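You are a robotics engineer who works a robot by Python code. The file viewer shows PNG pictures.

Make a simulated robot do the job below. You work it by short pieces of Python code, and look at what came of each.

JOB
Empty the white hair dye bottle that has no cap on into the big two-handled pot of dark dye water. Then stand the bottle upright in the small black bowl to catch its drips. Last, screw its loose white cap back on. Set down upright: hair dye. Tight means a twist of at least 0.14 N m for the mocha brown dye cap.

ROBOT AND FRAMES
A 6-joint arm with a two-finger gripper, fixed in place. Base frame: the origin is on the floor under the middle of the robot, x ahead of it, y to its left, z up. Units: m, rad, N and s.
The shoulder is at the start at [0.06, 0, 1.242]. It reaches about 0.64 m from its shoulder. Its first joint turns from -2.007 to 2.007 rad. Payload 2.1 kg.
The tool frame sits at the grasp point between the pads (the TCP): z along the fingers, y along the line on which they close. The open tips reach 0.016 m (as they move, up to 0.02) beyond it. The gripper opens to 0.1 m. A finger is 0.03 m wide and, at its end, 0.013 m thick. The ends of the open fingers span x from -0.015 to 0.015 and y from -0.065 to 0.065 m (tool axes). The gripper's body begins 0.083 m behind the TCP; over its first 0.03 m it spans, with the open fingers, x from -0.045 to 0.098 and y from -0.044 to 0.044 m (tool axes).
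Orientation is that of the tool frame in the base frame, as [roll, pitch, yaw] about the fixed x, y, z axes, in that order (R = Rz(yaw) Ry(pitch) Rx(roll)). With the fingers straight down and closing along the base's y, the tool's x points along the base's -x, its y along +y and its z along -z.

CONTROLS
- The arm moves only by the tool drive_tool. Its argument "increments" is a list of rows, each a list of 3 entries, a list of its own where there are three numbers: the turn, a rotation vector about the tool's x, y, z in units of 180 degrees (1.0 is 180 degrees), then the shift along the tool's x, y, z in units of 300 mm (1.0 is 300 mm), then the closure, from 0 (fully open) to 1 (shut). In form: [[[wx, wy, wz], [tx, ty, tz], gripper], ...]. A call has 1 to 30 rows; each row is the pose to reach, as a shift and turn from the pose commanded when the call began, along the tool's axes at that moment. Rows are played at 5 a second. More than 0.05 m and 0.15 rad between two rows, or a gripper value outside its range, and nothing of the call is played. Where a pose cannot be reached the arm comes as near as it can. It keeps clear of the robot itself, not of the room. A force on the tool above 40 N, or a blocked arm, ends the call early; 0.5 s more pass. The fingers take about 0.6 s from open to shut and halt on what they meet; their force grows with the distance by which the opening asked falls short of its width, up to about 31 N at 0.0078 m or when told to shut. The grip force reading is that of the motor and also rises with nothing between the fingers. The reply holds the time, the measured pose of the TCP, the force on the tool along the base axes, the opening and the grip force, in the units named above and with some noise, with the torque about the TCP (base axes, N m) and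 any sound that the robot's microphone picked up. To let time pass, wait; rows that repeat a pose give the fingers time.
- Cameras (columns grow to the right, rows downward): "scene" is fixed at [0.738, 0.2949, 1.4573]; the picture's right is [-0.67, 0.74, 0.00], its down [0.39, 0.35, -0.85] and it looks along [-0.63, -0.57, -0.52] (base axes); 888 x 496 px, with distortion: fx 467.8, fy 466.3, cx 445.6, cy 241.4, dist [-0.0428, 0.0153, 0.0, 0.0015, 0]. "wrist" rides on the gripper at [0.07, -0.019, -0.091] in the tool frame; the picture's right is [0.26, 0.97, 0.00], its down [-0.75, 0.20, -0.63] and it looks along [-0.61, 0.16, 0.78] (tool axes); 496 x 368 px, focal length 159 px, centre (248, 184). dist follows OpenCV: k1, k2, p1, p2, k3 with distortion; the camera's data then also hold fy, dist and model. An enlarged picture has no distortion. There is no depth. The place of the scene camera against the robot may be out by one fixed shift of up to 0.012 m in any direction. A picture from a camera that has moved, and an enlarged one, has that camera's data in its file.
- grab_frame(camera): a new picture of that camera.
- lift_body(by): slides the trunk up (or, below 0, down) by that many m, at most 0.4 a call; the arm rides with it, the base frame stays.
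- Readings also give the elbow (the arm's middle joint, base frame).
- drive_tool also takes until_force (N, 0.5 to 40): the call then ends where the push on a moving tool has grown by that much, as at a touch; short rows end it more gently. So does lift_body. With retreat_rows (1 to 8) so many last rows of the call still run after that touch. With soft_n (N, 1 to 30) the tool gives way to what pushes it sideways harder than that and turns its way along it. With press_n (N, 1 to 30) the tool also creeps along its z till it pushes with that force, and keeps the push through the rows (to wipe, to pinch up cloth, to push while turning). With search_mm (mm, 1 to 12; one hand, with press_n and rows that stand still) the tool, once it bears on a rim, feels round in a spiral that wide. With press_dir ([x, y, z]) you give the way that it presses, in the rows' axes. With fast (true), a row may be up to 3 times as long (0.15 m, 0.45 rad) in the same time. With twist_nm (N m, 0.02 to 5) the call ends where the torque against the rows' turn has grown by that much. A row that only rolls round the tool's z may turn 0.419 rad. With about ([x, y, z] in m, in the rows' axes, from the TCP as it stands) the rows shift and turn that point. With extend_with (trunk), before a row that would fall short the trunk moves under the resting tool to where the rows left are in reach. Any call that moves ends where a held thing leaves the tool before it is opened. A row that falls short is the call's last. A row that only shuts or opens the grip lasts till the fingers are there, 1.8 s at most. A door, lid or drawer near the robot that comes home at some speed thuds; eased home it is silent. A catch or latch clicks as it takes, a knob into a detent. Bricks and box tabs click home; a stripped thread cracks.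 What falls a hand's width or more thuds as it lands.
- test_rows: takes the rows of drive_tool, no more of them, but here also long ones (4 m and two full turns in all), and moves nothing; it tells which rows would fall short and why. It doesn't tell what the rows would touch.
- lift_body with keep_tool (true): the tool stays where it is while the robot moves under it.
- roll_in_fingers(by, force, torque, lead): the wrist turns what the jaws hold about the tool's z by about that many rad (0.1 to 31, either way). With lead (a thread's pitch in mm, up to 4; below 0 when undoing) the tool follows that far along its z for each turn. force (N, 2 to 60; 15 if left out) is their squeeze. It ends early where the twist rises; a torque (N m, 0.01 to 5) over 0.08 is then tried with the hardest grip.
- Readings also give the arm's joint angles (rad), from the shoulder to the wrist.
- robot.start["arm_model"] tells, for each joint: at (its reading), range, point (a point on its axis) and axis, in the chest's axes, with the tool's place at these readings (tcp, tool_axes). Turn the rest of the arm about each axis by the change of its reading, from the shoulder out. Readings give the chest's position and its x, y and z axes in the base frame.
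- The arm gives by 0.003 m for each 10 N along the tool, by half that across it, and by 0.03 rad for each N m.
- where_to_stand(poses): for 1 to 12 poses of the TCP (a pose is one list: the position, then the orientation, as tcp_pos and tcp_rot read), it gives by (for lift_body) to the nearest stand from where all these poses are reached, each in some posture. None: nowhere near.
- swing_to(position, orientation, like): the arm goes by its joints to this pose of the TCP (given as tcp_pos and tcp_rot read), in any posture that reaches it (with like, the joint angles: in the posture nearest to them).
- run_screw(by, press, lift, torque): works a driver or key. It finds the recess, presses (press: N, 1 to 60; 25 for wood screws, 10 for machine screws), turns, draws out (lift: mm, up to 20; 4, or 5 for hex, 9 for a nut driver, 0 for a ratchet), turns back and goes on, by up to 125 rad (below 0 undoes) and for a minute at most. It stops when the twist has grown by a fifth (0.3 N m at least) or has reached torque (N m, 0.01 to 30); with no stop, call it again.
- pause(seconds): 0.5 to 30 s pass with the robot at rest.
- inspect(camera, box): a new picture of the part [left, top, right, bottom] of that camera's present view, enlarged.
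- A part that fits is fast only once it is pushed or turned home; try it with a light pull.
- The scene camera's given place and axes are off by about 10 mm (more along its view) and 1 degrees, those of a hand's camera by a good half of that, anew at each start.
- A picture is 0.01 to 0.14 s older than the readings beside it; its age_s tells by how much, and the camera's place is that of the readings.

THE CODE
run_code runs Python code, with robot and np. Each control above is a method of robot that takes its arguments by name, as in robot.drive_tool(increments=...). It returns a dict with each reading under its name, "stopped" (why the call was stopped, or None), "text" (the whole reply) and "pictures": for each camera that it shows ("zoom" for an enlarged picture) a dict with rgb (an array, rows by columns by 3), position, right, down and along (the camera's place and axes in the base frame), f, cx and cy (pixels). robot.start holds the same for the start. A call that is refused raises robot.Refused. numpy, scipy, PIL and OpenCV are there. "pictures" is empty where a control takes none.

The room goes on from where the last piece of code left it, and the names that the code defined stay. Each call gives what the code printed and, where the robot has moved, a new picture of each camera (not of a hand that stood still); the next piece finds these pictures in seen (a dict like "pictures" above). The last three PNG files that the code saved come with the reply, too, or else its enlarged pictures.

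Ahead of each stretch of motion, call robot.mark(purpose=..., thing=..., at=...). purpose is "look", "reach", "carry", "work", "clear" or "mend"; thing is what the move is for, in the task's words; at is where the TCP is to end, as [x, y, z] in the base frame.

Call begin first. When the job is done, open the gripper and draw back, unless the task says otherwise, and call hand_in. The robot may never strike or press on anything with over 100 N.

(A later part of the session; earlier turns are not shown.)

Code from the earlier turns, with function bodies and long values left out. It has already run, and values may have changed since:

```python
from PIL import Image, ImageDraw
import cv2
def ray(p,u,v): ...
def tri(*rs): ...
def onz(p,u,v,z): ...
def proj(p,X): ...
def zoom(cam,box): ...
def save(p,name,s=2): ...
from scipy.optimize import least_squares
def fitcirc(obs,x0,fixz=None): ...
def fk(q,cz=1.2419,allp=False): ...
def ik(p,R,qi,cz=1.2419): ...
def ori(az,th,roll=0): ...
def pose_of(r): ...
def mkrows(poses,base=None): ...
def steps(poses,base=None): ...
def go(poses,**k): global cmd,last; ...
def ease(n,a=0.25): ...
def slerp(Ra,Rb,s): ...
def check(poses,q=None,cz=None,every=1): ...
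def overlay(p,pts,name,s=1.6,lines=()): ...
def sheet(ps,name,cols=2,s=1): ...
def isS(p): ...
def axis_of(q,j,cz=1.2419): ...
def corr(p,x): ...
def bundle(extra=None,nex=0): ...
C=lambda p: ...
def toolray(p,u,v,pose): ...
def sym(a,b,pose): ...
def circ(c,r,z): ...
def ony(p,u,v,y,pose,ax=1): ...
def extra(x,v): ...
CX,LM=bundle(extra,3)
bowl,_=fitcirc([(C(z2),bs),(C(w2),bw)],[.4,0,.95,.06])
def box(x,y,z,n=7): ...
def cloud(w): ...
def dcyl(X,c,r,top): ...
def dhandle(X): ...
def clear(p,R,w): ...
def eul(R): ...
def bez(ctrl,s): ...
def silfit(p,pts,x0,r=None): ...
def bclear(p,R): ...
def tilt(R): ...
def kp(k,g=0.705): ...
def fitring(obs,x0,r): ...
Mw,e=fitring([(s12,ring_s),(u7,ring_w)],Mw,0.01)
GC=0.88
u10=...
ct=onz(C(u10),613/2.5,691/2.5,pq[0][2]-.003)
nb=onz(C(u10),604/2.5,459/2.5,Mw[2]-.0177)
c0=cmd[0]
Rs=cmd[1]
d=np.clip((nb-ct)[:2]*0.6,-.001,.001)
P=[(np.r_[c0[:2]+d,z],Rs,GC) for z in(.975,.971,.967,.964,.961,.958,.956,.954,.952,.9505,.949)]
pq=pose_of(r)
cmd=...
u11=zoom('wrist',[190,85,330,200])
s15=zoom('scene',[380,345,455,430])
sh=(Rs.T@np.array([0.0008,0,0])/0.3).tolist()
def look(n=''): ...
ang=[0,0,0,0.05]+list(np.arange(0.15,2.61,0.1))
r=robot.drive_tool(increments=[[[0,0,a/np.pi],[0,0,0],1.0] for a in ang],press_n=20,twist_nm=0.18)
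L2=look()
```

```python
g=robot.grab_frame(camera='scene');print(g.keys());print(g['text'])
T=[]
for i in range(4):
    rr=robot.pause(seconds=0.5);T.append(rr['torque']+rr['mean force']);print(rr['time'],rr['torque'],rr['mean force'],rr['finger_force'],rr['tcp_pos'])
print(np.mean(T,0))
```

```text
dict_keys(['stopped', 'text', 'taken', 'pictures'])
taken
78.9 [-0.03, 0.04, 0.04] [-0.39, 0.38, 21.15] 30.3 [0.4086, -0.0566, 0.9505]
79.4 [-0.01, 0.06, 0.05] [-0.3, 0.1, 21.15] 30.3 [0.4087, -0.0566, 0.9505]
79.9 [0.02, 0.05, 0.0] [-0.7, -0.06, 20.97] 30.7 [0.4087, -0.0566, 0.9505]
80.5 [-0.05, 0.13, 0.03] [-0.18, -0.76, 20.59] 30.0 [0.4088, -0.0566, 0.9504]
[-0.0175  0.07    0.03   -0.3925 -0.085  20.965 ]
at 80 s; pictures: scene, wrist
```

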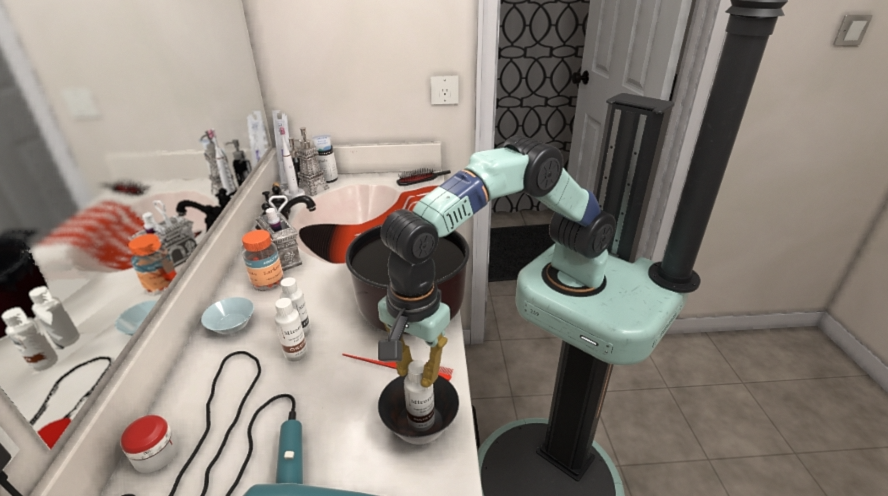

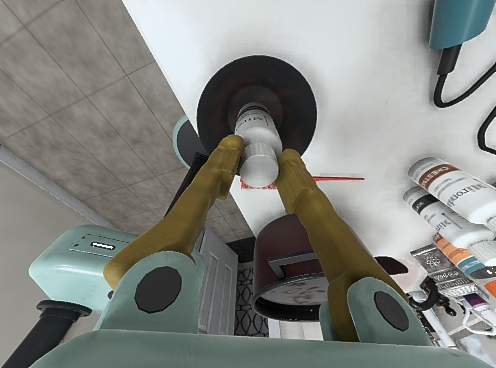

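```python
r=robot.drive_tool(increments=[[[0,0,0],[0,0,0],1.0]]*5,press_n=1);print(r['text'])
rows=[[[0,0,0],[0,0,0],0.62]]+[[[0,0,-2.4*s/np.pi],[0,0,0],0.62] for s in ease(8)]
r=robot.drive_tool(increments=rows);print(r['text']);last=r;pq=pose_of(r)
u12=zoom('wrist',[190,85,330,200]);save(u12,'b.png',2.5)
s16=zoom('scene',[380,345,455,430]);overlay(C(s16),[pq[0]],'a.png',1.5,lines=[circ(Mw,.0135,Mw[2]+.0022),circ(Mw,.0217,Mw[2]-.032)])
```

```text
time: 81.7
tcp_pos: [0.4104, -0.0564, 0.9507]
tcp_rot: [-3.14, -0.003, 0.184]
wrist_force: [-0.8, 0.9, 2.1]
mean force: [-0.65, -0.37, 6.05]
torque: [-0.03, 0.0, 0.02]
width: 0.0263
finger_force: 30.2
joint angles: [0.161, 0.637, 0.0, 1.241, 0.002, 1.262, 2.796]
elbow: [0.2128, -0.0259, 1.2012]
joints allow a turn about the tool's z of: [0.175, -5.76]
trunk travel left (down, up): [-0.679, 0.311]
chest position: [-0.0004, 0.0001, 1.0442]
chest axes: [[1.0, 0.0, 0.0004], [0.0, 1.0, -0.0001], [-0.0004, 0.0001, 1.0]]
time: 84.3
tcp_pos: [0.4102, -0.0564, 0.9505]
tcp_rot: [3.137, 0.005, 2.585]
wrist_force: [-0.4, -0.7, -0.2]
torque: [0.0, 0.02, 0.01]
width: 0.0379
finger_force: 0.0
joint angles: [0.161, 0.627, 0.0, 1.258, 0.002, 1.25, 0.396]
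elbow: [0.212, -0.0233, 1.2052]
joints allow a turn about the tool's z of: [2.618, -3.316]
trunk travel left (down, up): [-0.679, 0.311]
chest position: [-0.0, 0.0001, 1.0442]
chest axes: [[1.0, 0.0, 0.0], [0.0, 1.0, -0.0001], [0.0, 0.0001, 1.0]]
at 84 s; pictures: scene, wrist, b.png, a.png
```

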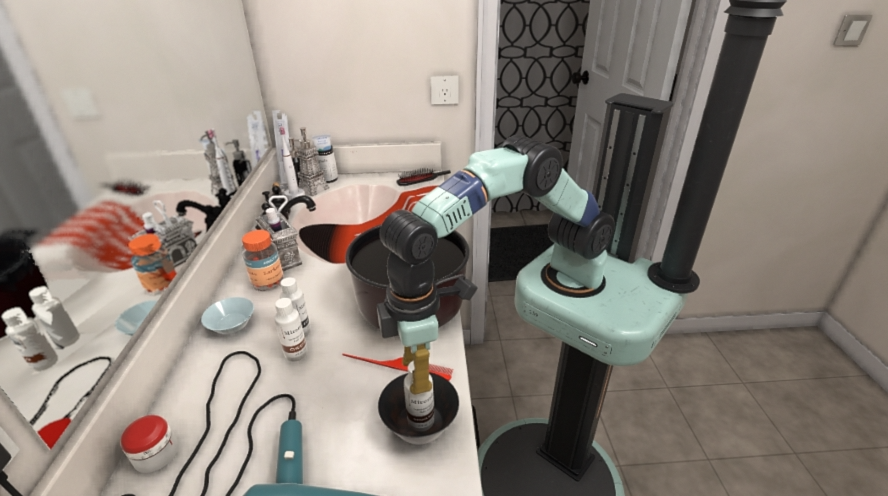

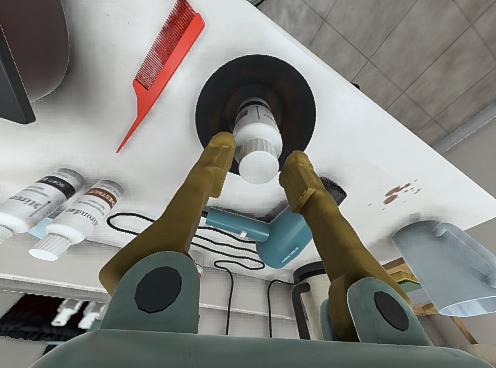

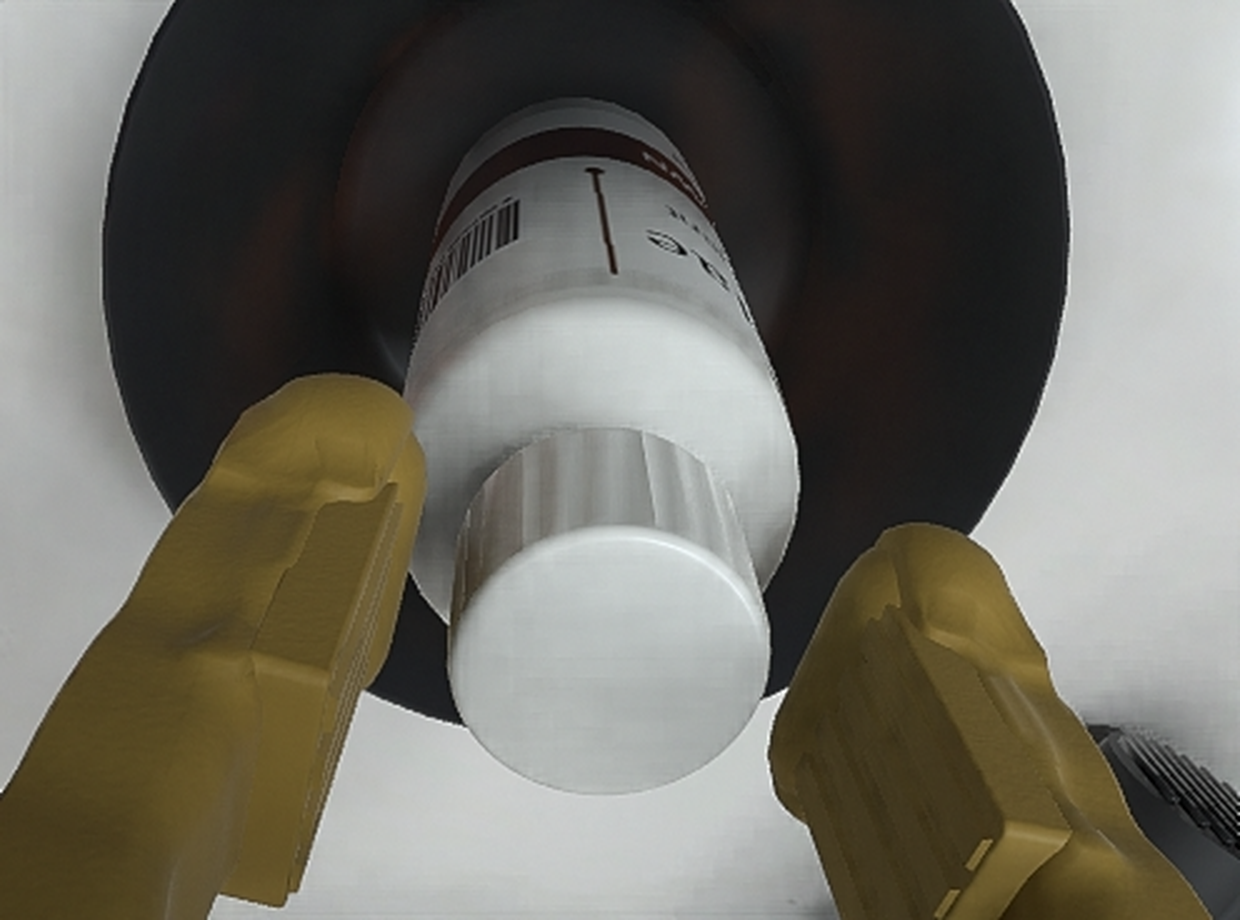

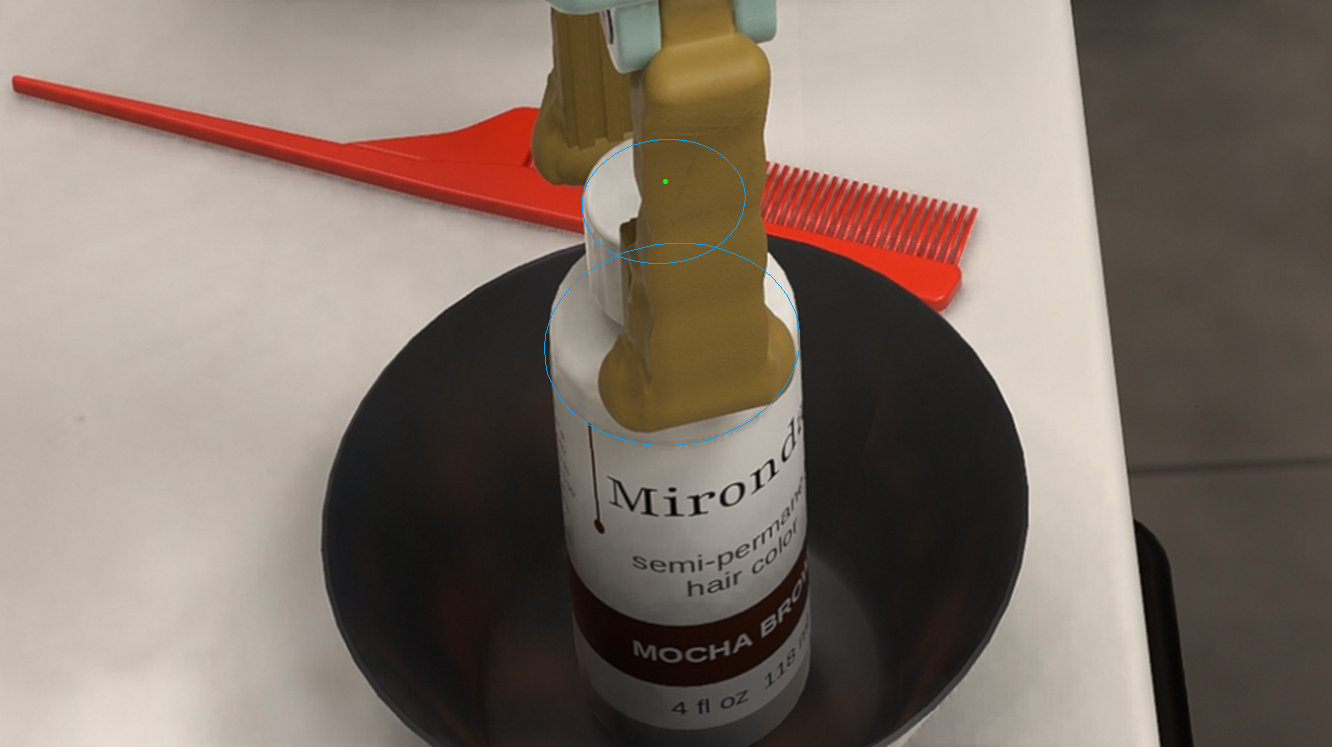

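```python
a=ony(s16,599/1.5,385/1.5,0.027,pq);b=ony(s16,794/1.5,355/1.5,0.027,pq);print('finger mid',(a+b)/2)
a=ony(s16,550/1.5,325/1.5,0.0,pq);b=ony(s16,799/1.5,320/1.5,0.0,pq);print('bottle mid',(a+b)/2)
s_=[0.0016/0.3,0,0]
r=robot.drive_tool(increments=[[[0,0,0],s_,0.67],[[0,0,0],s_,0.72],[[0,0,0],s_,0.77],[[0,0,0],s_,1.0]]);print(r['text'])
sA=zoom('scene',[375,345,465,445]);wA=zoom('wrist',[190,85,330,200])
ang=[0,0,0,0,0,0.05]+list(np.arange(0.15,1.06,0.1))
r=robot.drive_tool(increments=[[[0,0,a/np.pi],[0,0,0],1.0] for a in ang],press_n=29,twist_nm=0.16);print(r['text']);last=r
L3=look();sheet([wA,L3[0]],'b.png',2,1.4)
```

```text
finger mid [-0.0017  0.027   0.0149]
bottle mid [0.0005 0.     0.034 ]
time: 85.9
tcp_pos: [0.4101, -0.0539, 0.9498]
tcp_rot: [-3.138, 0.003, 2.585]
wrist_force: [-1.4, 0.1, -0.2]
mean force: [0.25, -0.03, 0.0]
torque: [0.0, 0.01, -0.01]
width: 0.0268
finger_force: 30.4
joint angles: [0.154, 0.627, 0.0, 1.255, -0.005, 1.258, 0.403]
elbow: [0.2097, -0.0226, 1.2043]
joints allow a turn about the tool's z of: [2.618, -3.316]
trunk travel left (down, up): [-0.679, 0.311]
chest position: [0.0001, 0.0001, 1.0442]
chest axes: [[1.0, 0.0, -0.0001], [0.0, 1.0, -0.0001], [0.0001, 0.0001, 1.0]]
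time: 88.0
tcp_pos: [0.4102, -0.0556, 0.9495]
tcp_rot: [3.141, 0.017, 2.493]
wrist_force: [0.1, 0.4, 3.7]
torque: [-0.01, -0.07, -0.03]
width: 0.0268
finger_force: 30.6
joint angles: [0.155, 0.616, 0.0, 1.279, -0.007, 1.23, 0.494]
elbow: [0.2114, -0.0248, 1.2039]
joints allow a turn about the tool's z of: [2.443, -3.491]
trunk travel left (down, up): [-0.679, 0.311]
chest position: [-0.0002, 0.0001, 1.0439]
chest axes: [[1.0, 0.0, 0.0003], [0.0, 1.0, -0.0001], [-0.0003, 0.0001, 1.0]]
stopped in row 8: the torque grew by the amount asked; the commanded pose is now the measured one
at 88 s; pictures: scene, wrist, a.png, b.png
```

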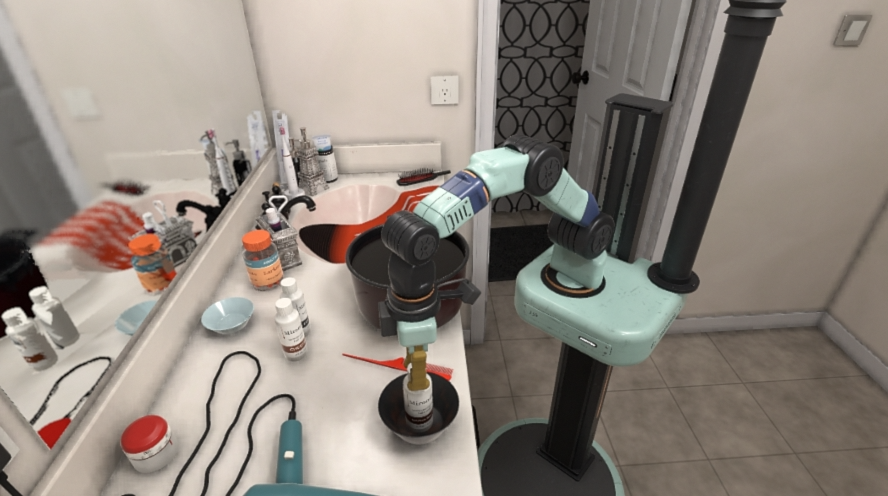

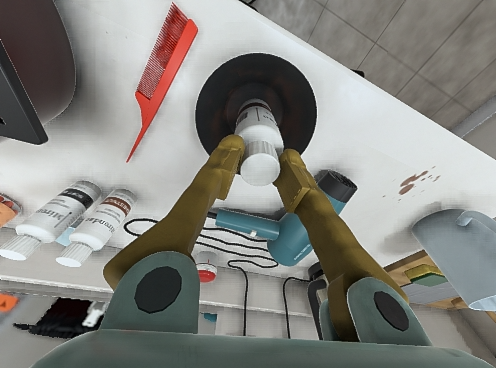

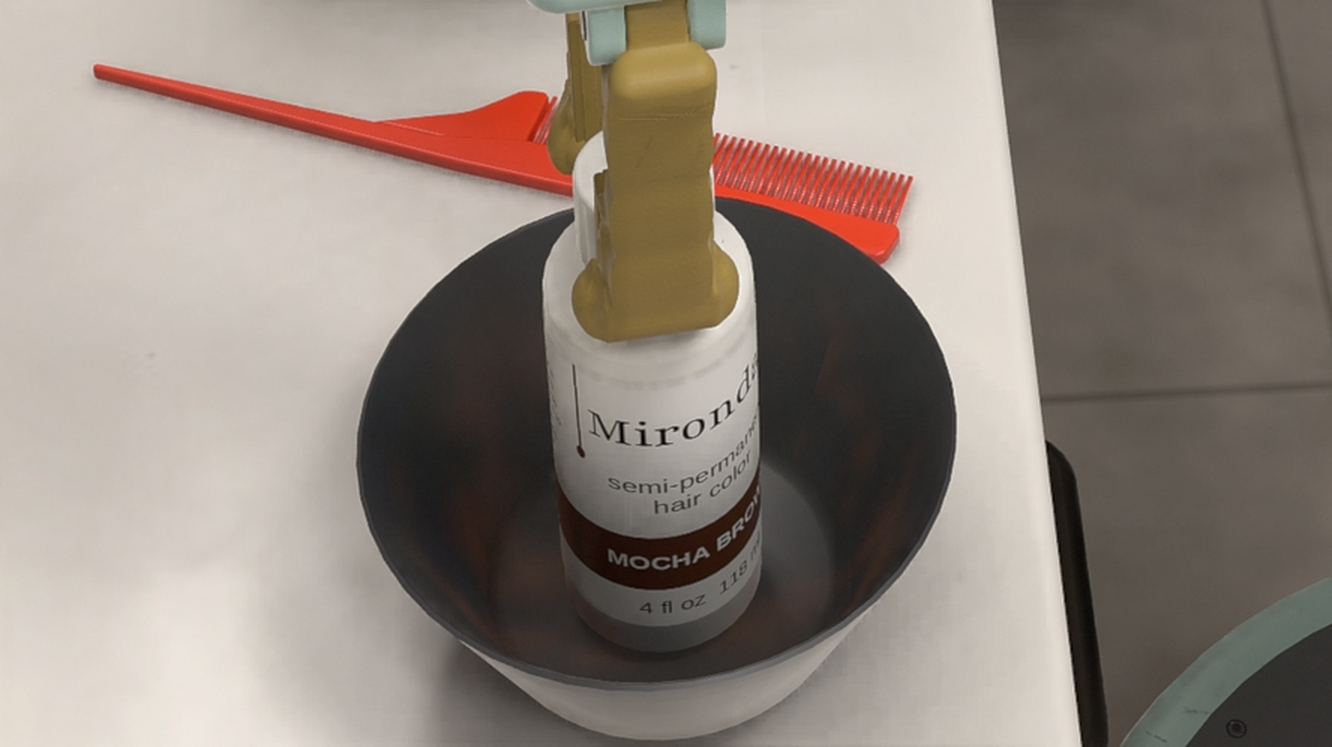

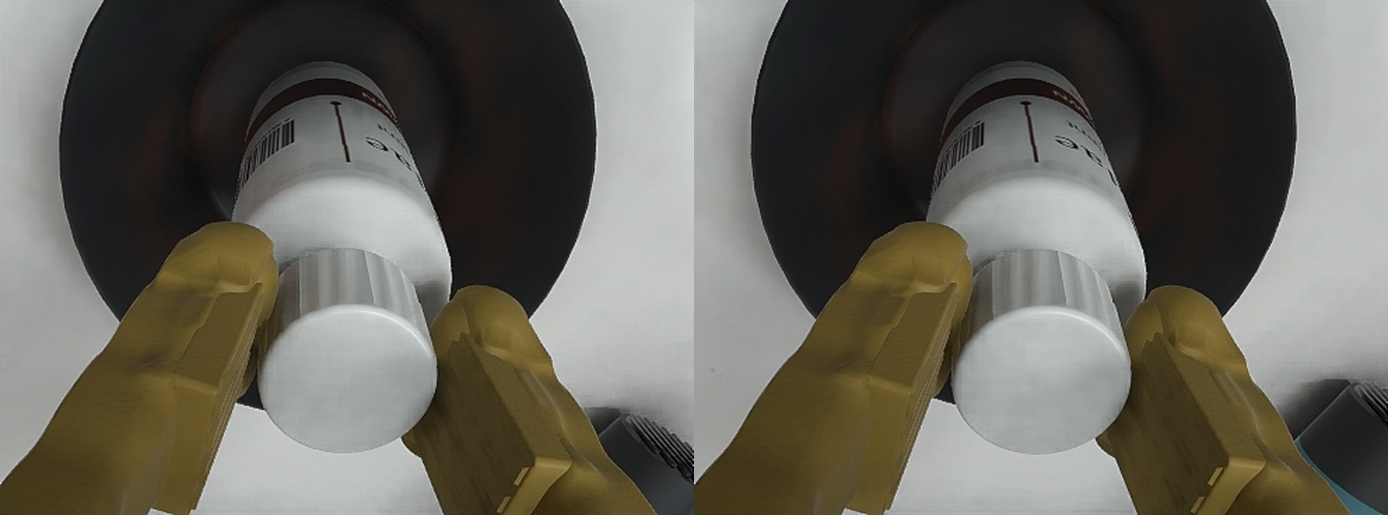

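```python
ang=[0,0,0,0,0,0.03]+list(np.arange(0.08,0.6,0.05))
r=robot.drive_tool(increments=[[[0,0,a/np.pi],[0,0,0],1.0] for a in ang],press_n=30,twist_nm=0.22);print(r['text']);last=r
L4=look();sheet([L3[0],L4[0]],'b.png',2,1.4)
```

```text
time: 93.4
tcp_pos: [0.4087, -0.0556, 0.9437]
tcp_rot: [3.121, 0.021, 1.918]
wrist_force: [-0.4, -1.0, 30.3]
torque: [-0.04, 0.02, 0.13]
width: 0.0265
finger_force: 29.9
joint angles: [0.155, 0.621, 0.0, 1.307, -0.007, 1.19, 1.072]
elbow: [0.2075, -0.0225, 1.2041]
joints allow a turn about the tool's z of: [1.92, -4.014]
trunk travel left (down, up): [-0.679, 0.311]
chest position: [-0.0037, -0.0003, 1.0454]
chest axes: [[1.0, 0.0, 0.0044], [0.0, 1.0, -0.0003], [-0.0044, 0.0003, 1.0]]
at 93 s; pictures: scene, wrist, a.png, b.png
```

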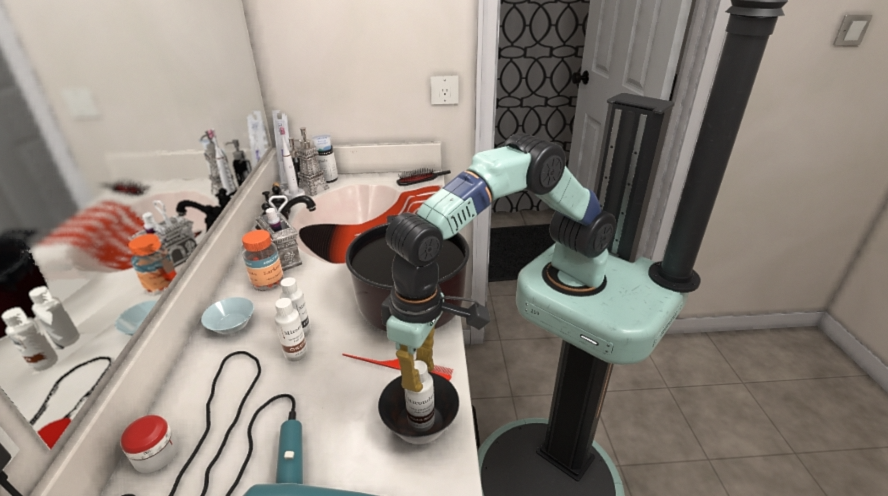

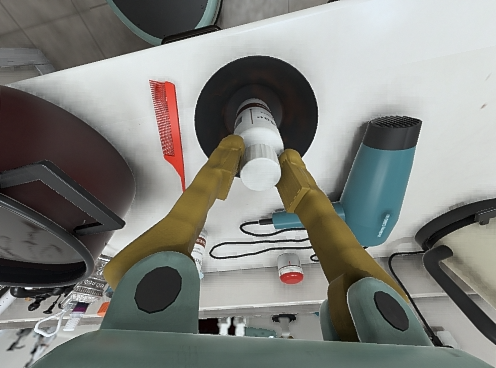

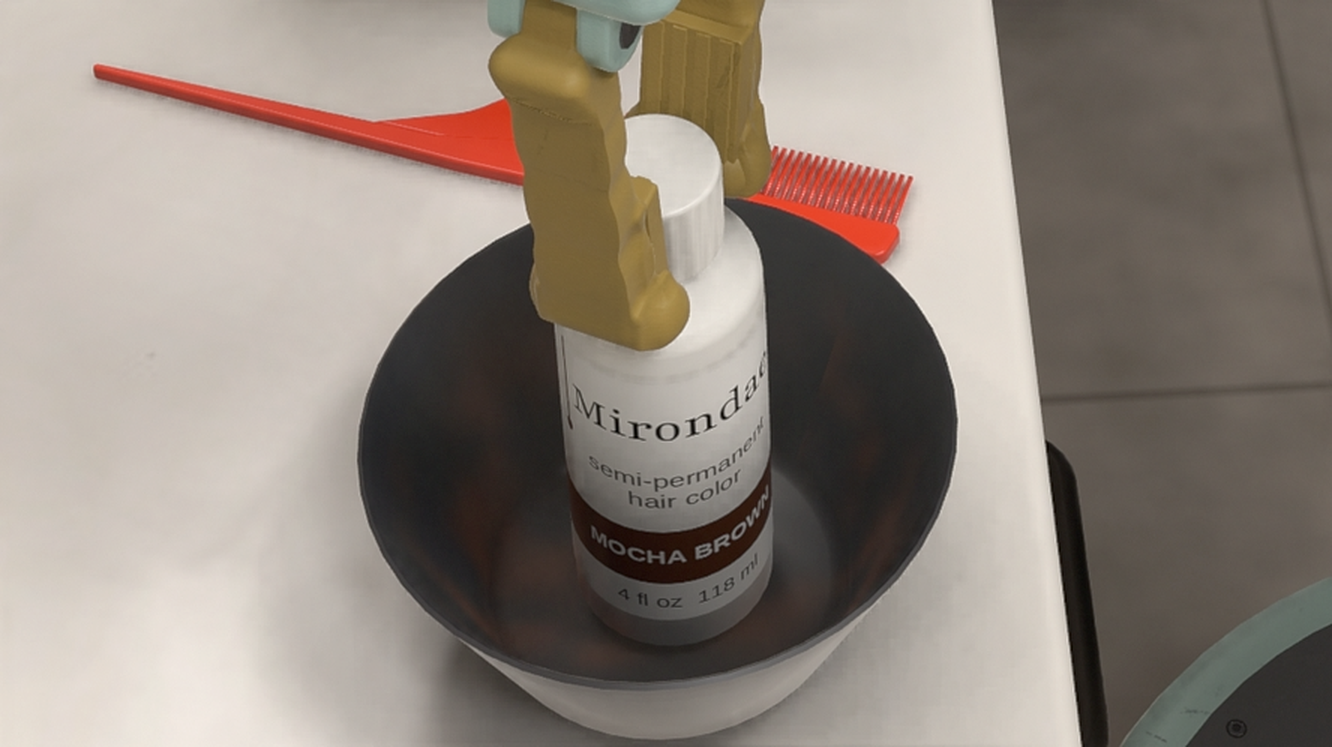

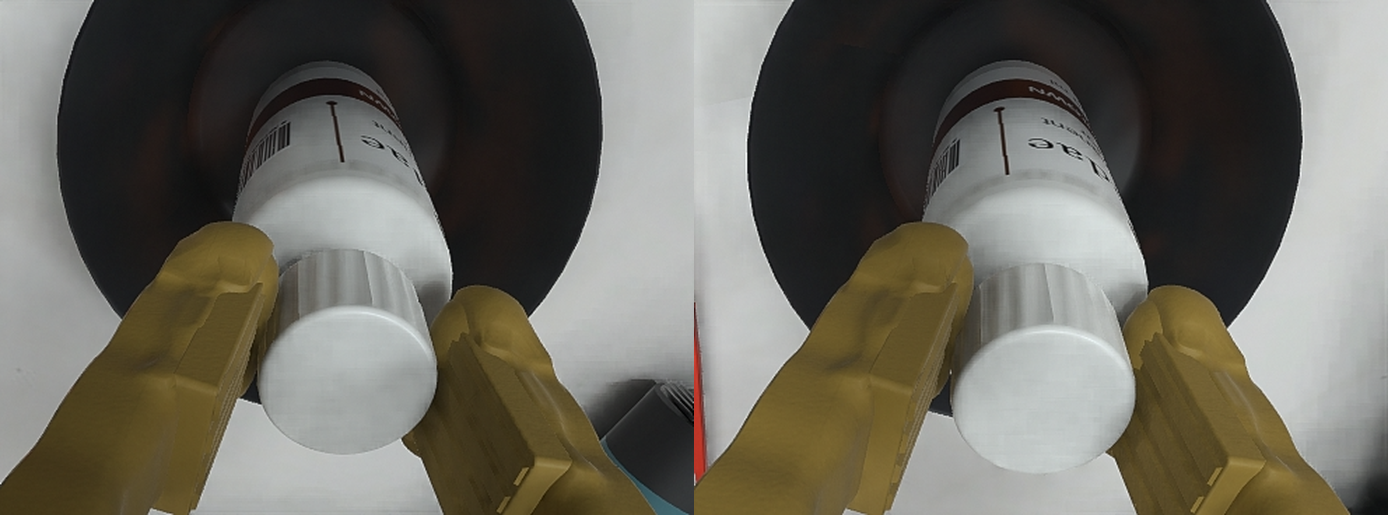

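```python
def totool(p):
    # corrected camera in the tool frame
    ref=C(u12);Rt=pq[1];q=dict(p)
    q['position']=Rt.T@(ref['position']-pq[0])
    for k in('right','down','along'): q[k]=Rt.T@ref[k]
    return q
def capcenter(p,l,r_,t,b):
    q=totool(p)
    def f(x):
        uv=proj(q,np.array(circ(x,.0133,x[2])));return [uv[:,0].min()-l,uv[:,0].max()-r_,uv[:,1].min()-t,uv[:,1].max()-b]
    return least_squares(f,[0,0,.003]).x
def unwrap(p,c,r_,z0,z1,n=60):
    q=totool(p);A=np.radians(np.arange(-80,40,0.1));Z=np.linspace(z0,z1,n)
    X=np.array([[c[0]+r_*np.cos(a),c[1]+r_*np.sin(a),c[2]+z] for z in Z for a in A]);uv=proj(q,X).astype(np.float32)-0.5
    return cv2.remap(p['rgb'],uv[:,0].reshape(n,-1),uv[:,1].reshape(n,-1),cv2.INTER_CUBIC)
items=[(L2[0],np.array([365,616,447,656])/2),(wA,np.array([260,437,305,452])/1.4),(L3[0],np.array([260,437,306,453])/1.4),(L4[0],np.array([951-694,1135-694,324,472])/1.4)]
rowsim=[];prof=[];lab=[]
for p,bb in items:
    c=capcenter(p,*bb);print(c)
    a=unwrap(p,c,.0135,.003,.018);g=a.mean(2);g=g-cv2.GaussianBlur(g,(0,0),50);prof.append(g.mean(0))
    b=unwrap(p,c,.0215,.04,.075);lab.append(b.mean(2).mean(0))
    rowsim+=[np.repeat(np.clip(128+g*8,0,255)[...,None],3,2).astype(np.uint8),b]
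Image.fromarray(np.vstack(rowsim)).save('a.png')
def shift(a,b):
    best=[]
    for s in range(-300,301):
        x=a[330:870];y=b[330+s:870+s];best.append((np.corrcoef(x,y)[0,1],s/10))
    return max(best)
for i in(1,2): print('cap',shift(prof[i],prof[i+1]),'label',shift(lab[i],lab[i+1]))
s17=zoom('scene',[395,350,445,405]);save(s17,'b.png',1.5)
```

```text
[-0.001  -0.0016  0.0018]
[ 0.0002 -0.0012  0.0023]
[ 0.0001 -0.0011  0.0021]
[-0.     -0.0013 -0.0026]
cap (np.float64(0.9886236580287522), -0.7) label (np.float64(0.9974503750262955), -2.4)
cap (np.float64(0.9492508969314344), -8.9) label (np.float64(0.9214698234161158), -14.0)
at 93 s; pictures: a.png, b.png
```

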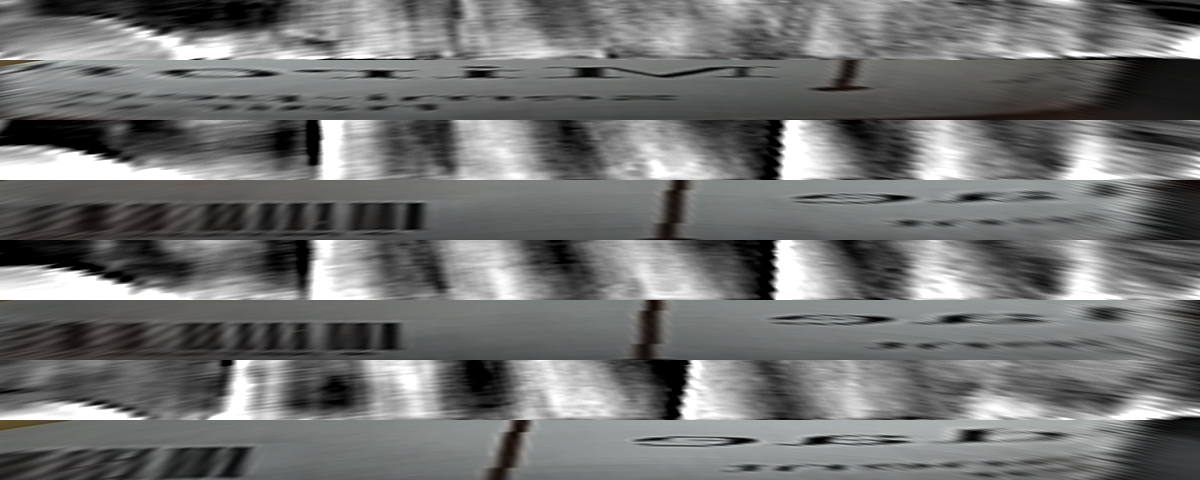

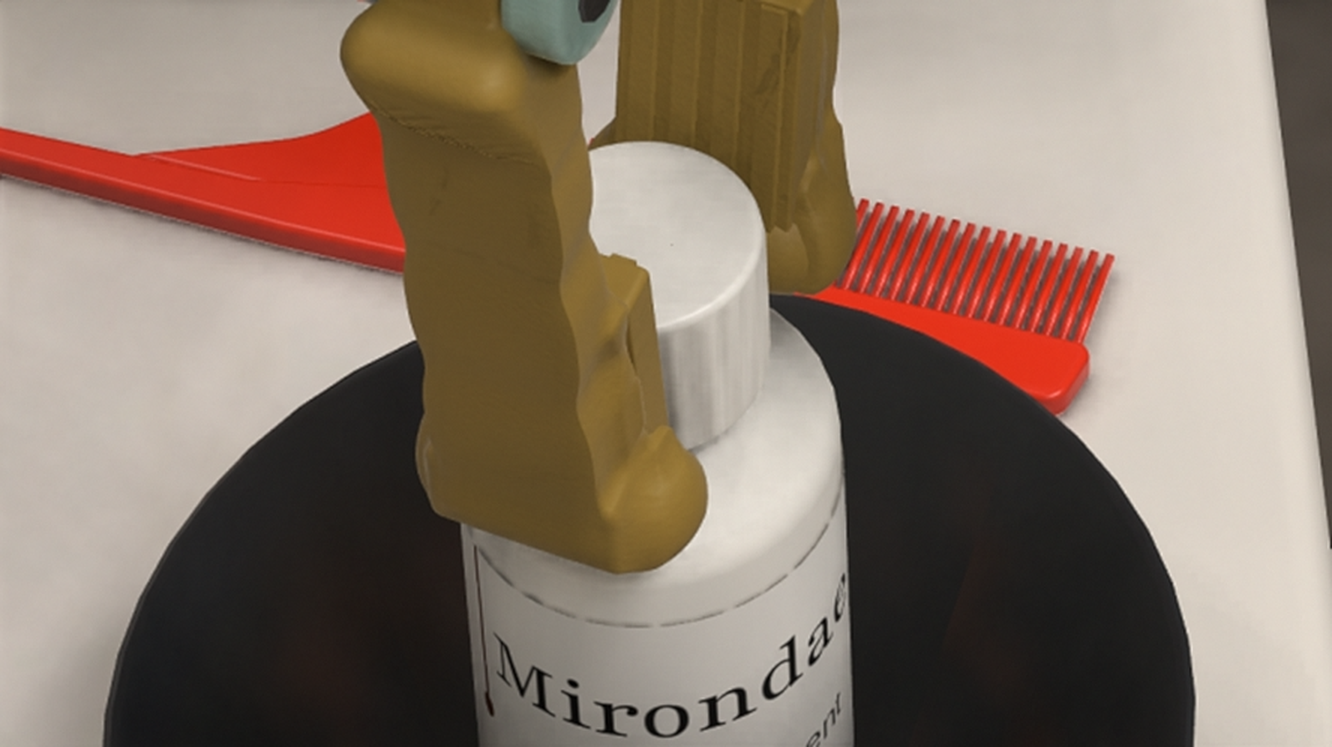

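```python
pend=np.array([0.385,-0.052,1.06])
robot.mark(purpose='clear',thing='capped hair dye bottle',at=pend.tolist())
r=robot.drive_tool(increments=[[[0,0,0],[0,0,0],1.0]]*6,press_n=1);print(r['text'])
r=robot.drive_tool(increments=[[[0,0,0],[0,0,0],0.55]]);print(r['text']);last=r;cmd=pose_of(r)
P=[(bez([cmd[0],cmd[0]+[0,0,.06],cmd[0]+[0,0,.09],pend],s),cmd[1],0.55*(1-s)) for s in ease(9)]
t=robot.test_rows(increments=mkrows(P))['text'];print(t)
if t.startswith('every'): r=go(P)
s18=zoom('scene',[375,345,465,450]);overlay(C(s18),[],'a.png',1.5,lines=[circ(bowl,.0615,bowl[2])])
s19=zoom('scene',[255,200,490,410]);overlay(C(s19),[LM[k] for k in('chest','black','ctip','hin1','hin2')],'c.png',1.5)
u13=zoom('wrist',[190,50,330,165]);save(u13,'b.png',2)
```

```text
time: 94.9
tcp_pos: [0.4101, -0.0571, 0.9457]
tcp_rot: [3.131, 0.011, 1.91]
wrist_force: [-0.3, 0.4, -0.4]
mean force: [-0.49, -0.27, 6.8]
torque: [0.0, -0.05, -0.06]
width: 0.0265
finger_force: 29.6
joint angles: [0.155, 0.62, 0.0, 1.295, -0.005, 1.213, 1.077]
elbow: [0.2096, -0.0217, 1.205]
joints allow a turn about the tool's z of: [1.92, -4.014]
trunk travel left (down, up): [-0.679, 0.311]
chest position: [0.0001, -0.0016, 1.0445]
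chest axes: [[1.0, 0.0, -0.0001], [0.0, 1.0, -0.0001], [0.0001, 0.0001, 1.0]]
time: 95.7
tcp_pos: [0.4105, -0.0572, 0.9453]
tcp_rot: [3.131, 0.011, 1.91]
wrist_force: [-1.3, -0.3, 0.1]
mean force: [0.11, 0.19, -0.06]
torque: [0.02, -0.03, -0.01]
width: 0.0453
finger_force: 0.0
joint angles: [0.155, 0.621, 0.0, 1.293, -0.007, 1.213, 1.077]
elbow: [0.2073, -0.0209, 1.2035]
joints allow a turn about the tool's z of: [1.92, -4.014]
trunk travel left (down, up): [-0.679, 0.311]
chest position: [0.0001, -0.0016, 1.0445]
chest axes: [[1.0, 0.0, -0.0001], [0.0, 1.0, -0.0001], [0.0001, 0.0001, 1.0]]
every row is in reach
time: 97.7
tcp_pos: [0.3844, -0.0514, 1.0591]
tcp_rot: [3.131, 0.015, 1.912]
wrist_force: [0.1, -0.1, 0.0]
torque: [-0.03, 0.0, 0.0]
width: 0.0974
finger_force: 0.1
joint angles: [0.15, 0.49, 0.0, 0.944, -0.007, 1.691, 1.079]
elbow: [0.1866, -0.0203, 1.2212]
joints allow a turn about the tool's z of: [1.92, -4.014]
trunk travel left (down, up): [-0.679, 0.311]
chest position: [-0.0001, -0.0017, 1.0445]
chest axes: [[1.0, 0.0, 0.0001], [0.0, 1.0, 0.0], [-0.0001, 0.0, 1.0]]
at 98 s; pictures: scene, wrist, a.png, c.png, b.png
```

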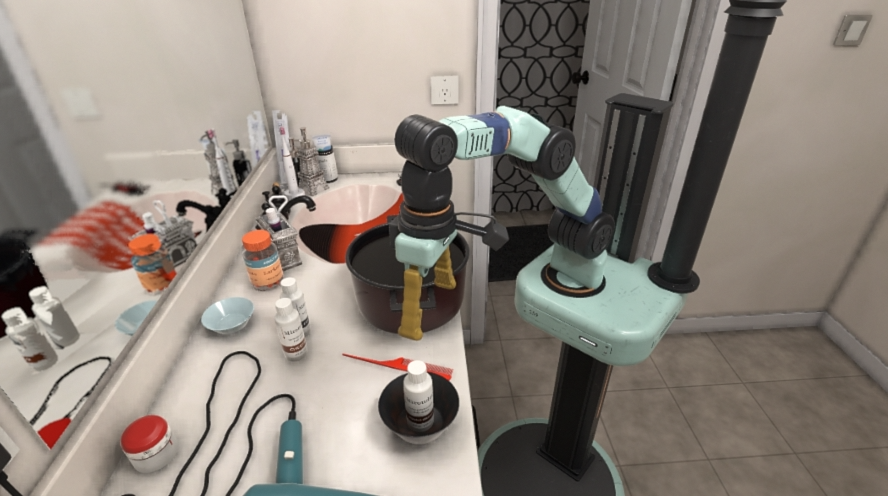

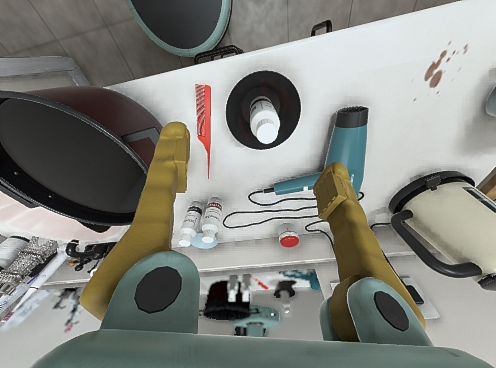

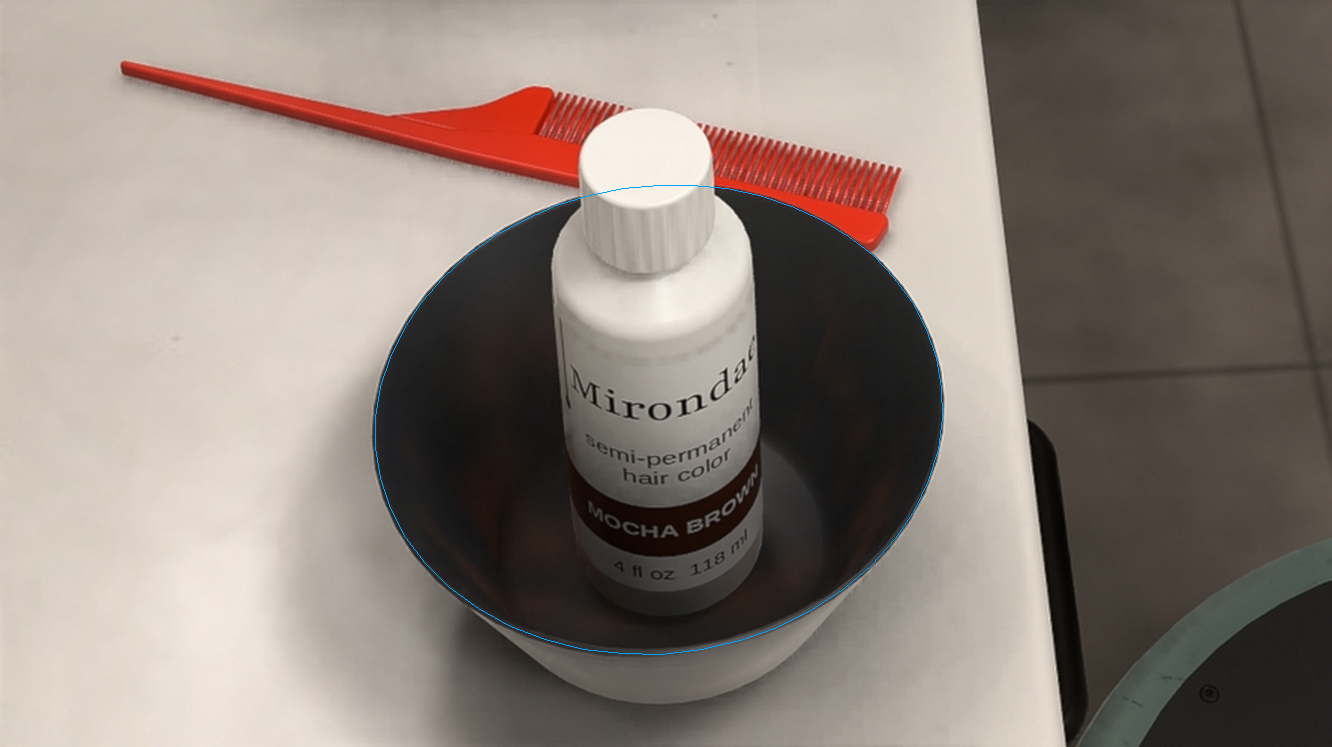

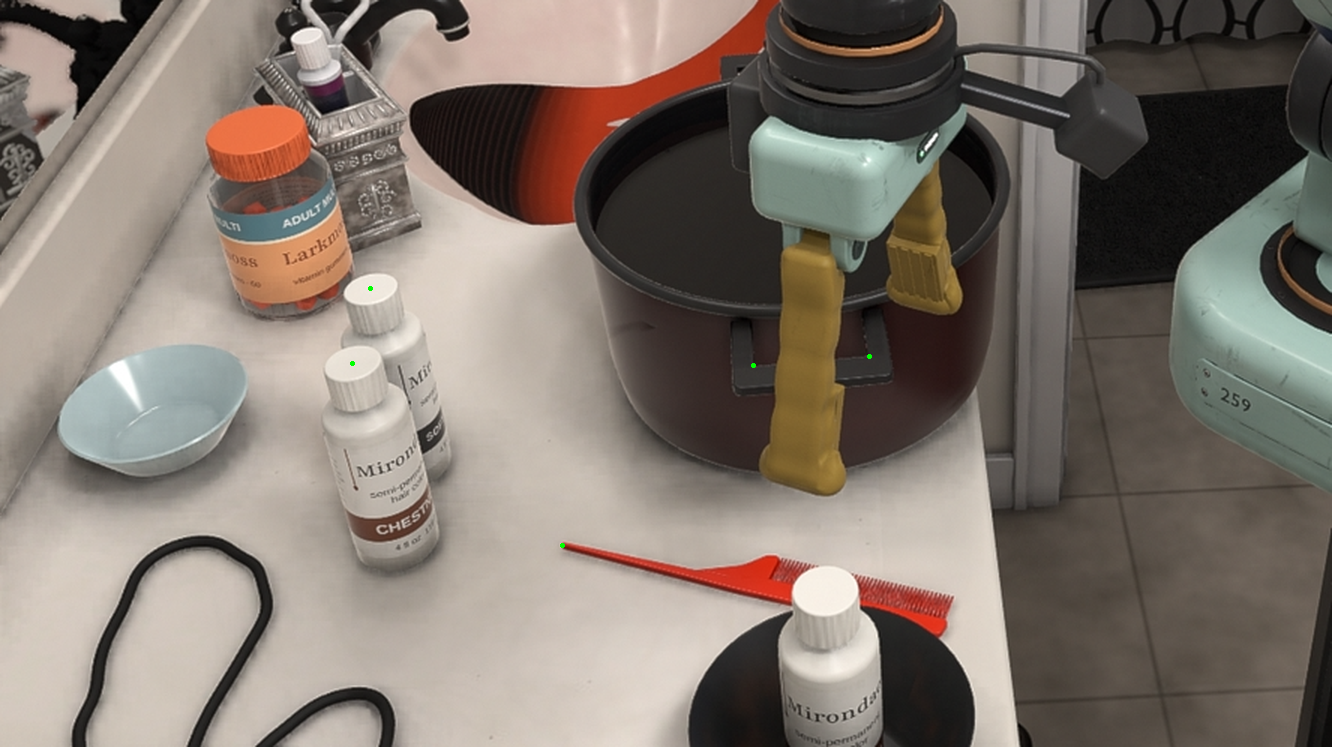

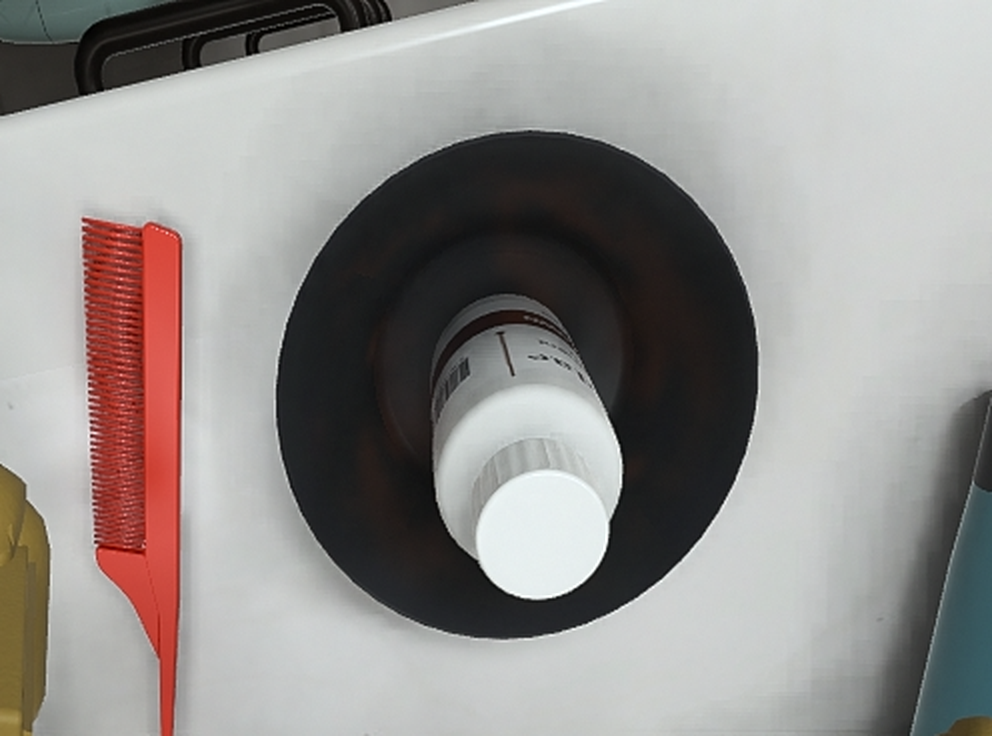

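```python
X,e=tri(ray(C(s18),645.5/1.5,159/1.5),ray(C(u13),542/2,534/2));print(X,e)
print('cap top over mouth',X[2]-Mw[2],'closed bottles',LM['chest'][2]-LM['mouth'][2],LM['black'][2]-LM['mouth'][2])
```

```text
[ 0.4092 -0.0574  0.9446] [0.001, 0.001]
cap top over mouth -0.0006782659750480535 closed bottles 0.0021588593636918674 0.0028758343378481044
at 98 s; pictures: none, as the robot has not moved
```

Request:
hand_in()

```text
Handed in.
```

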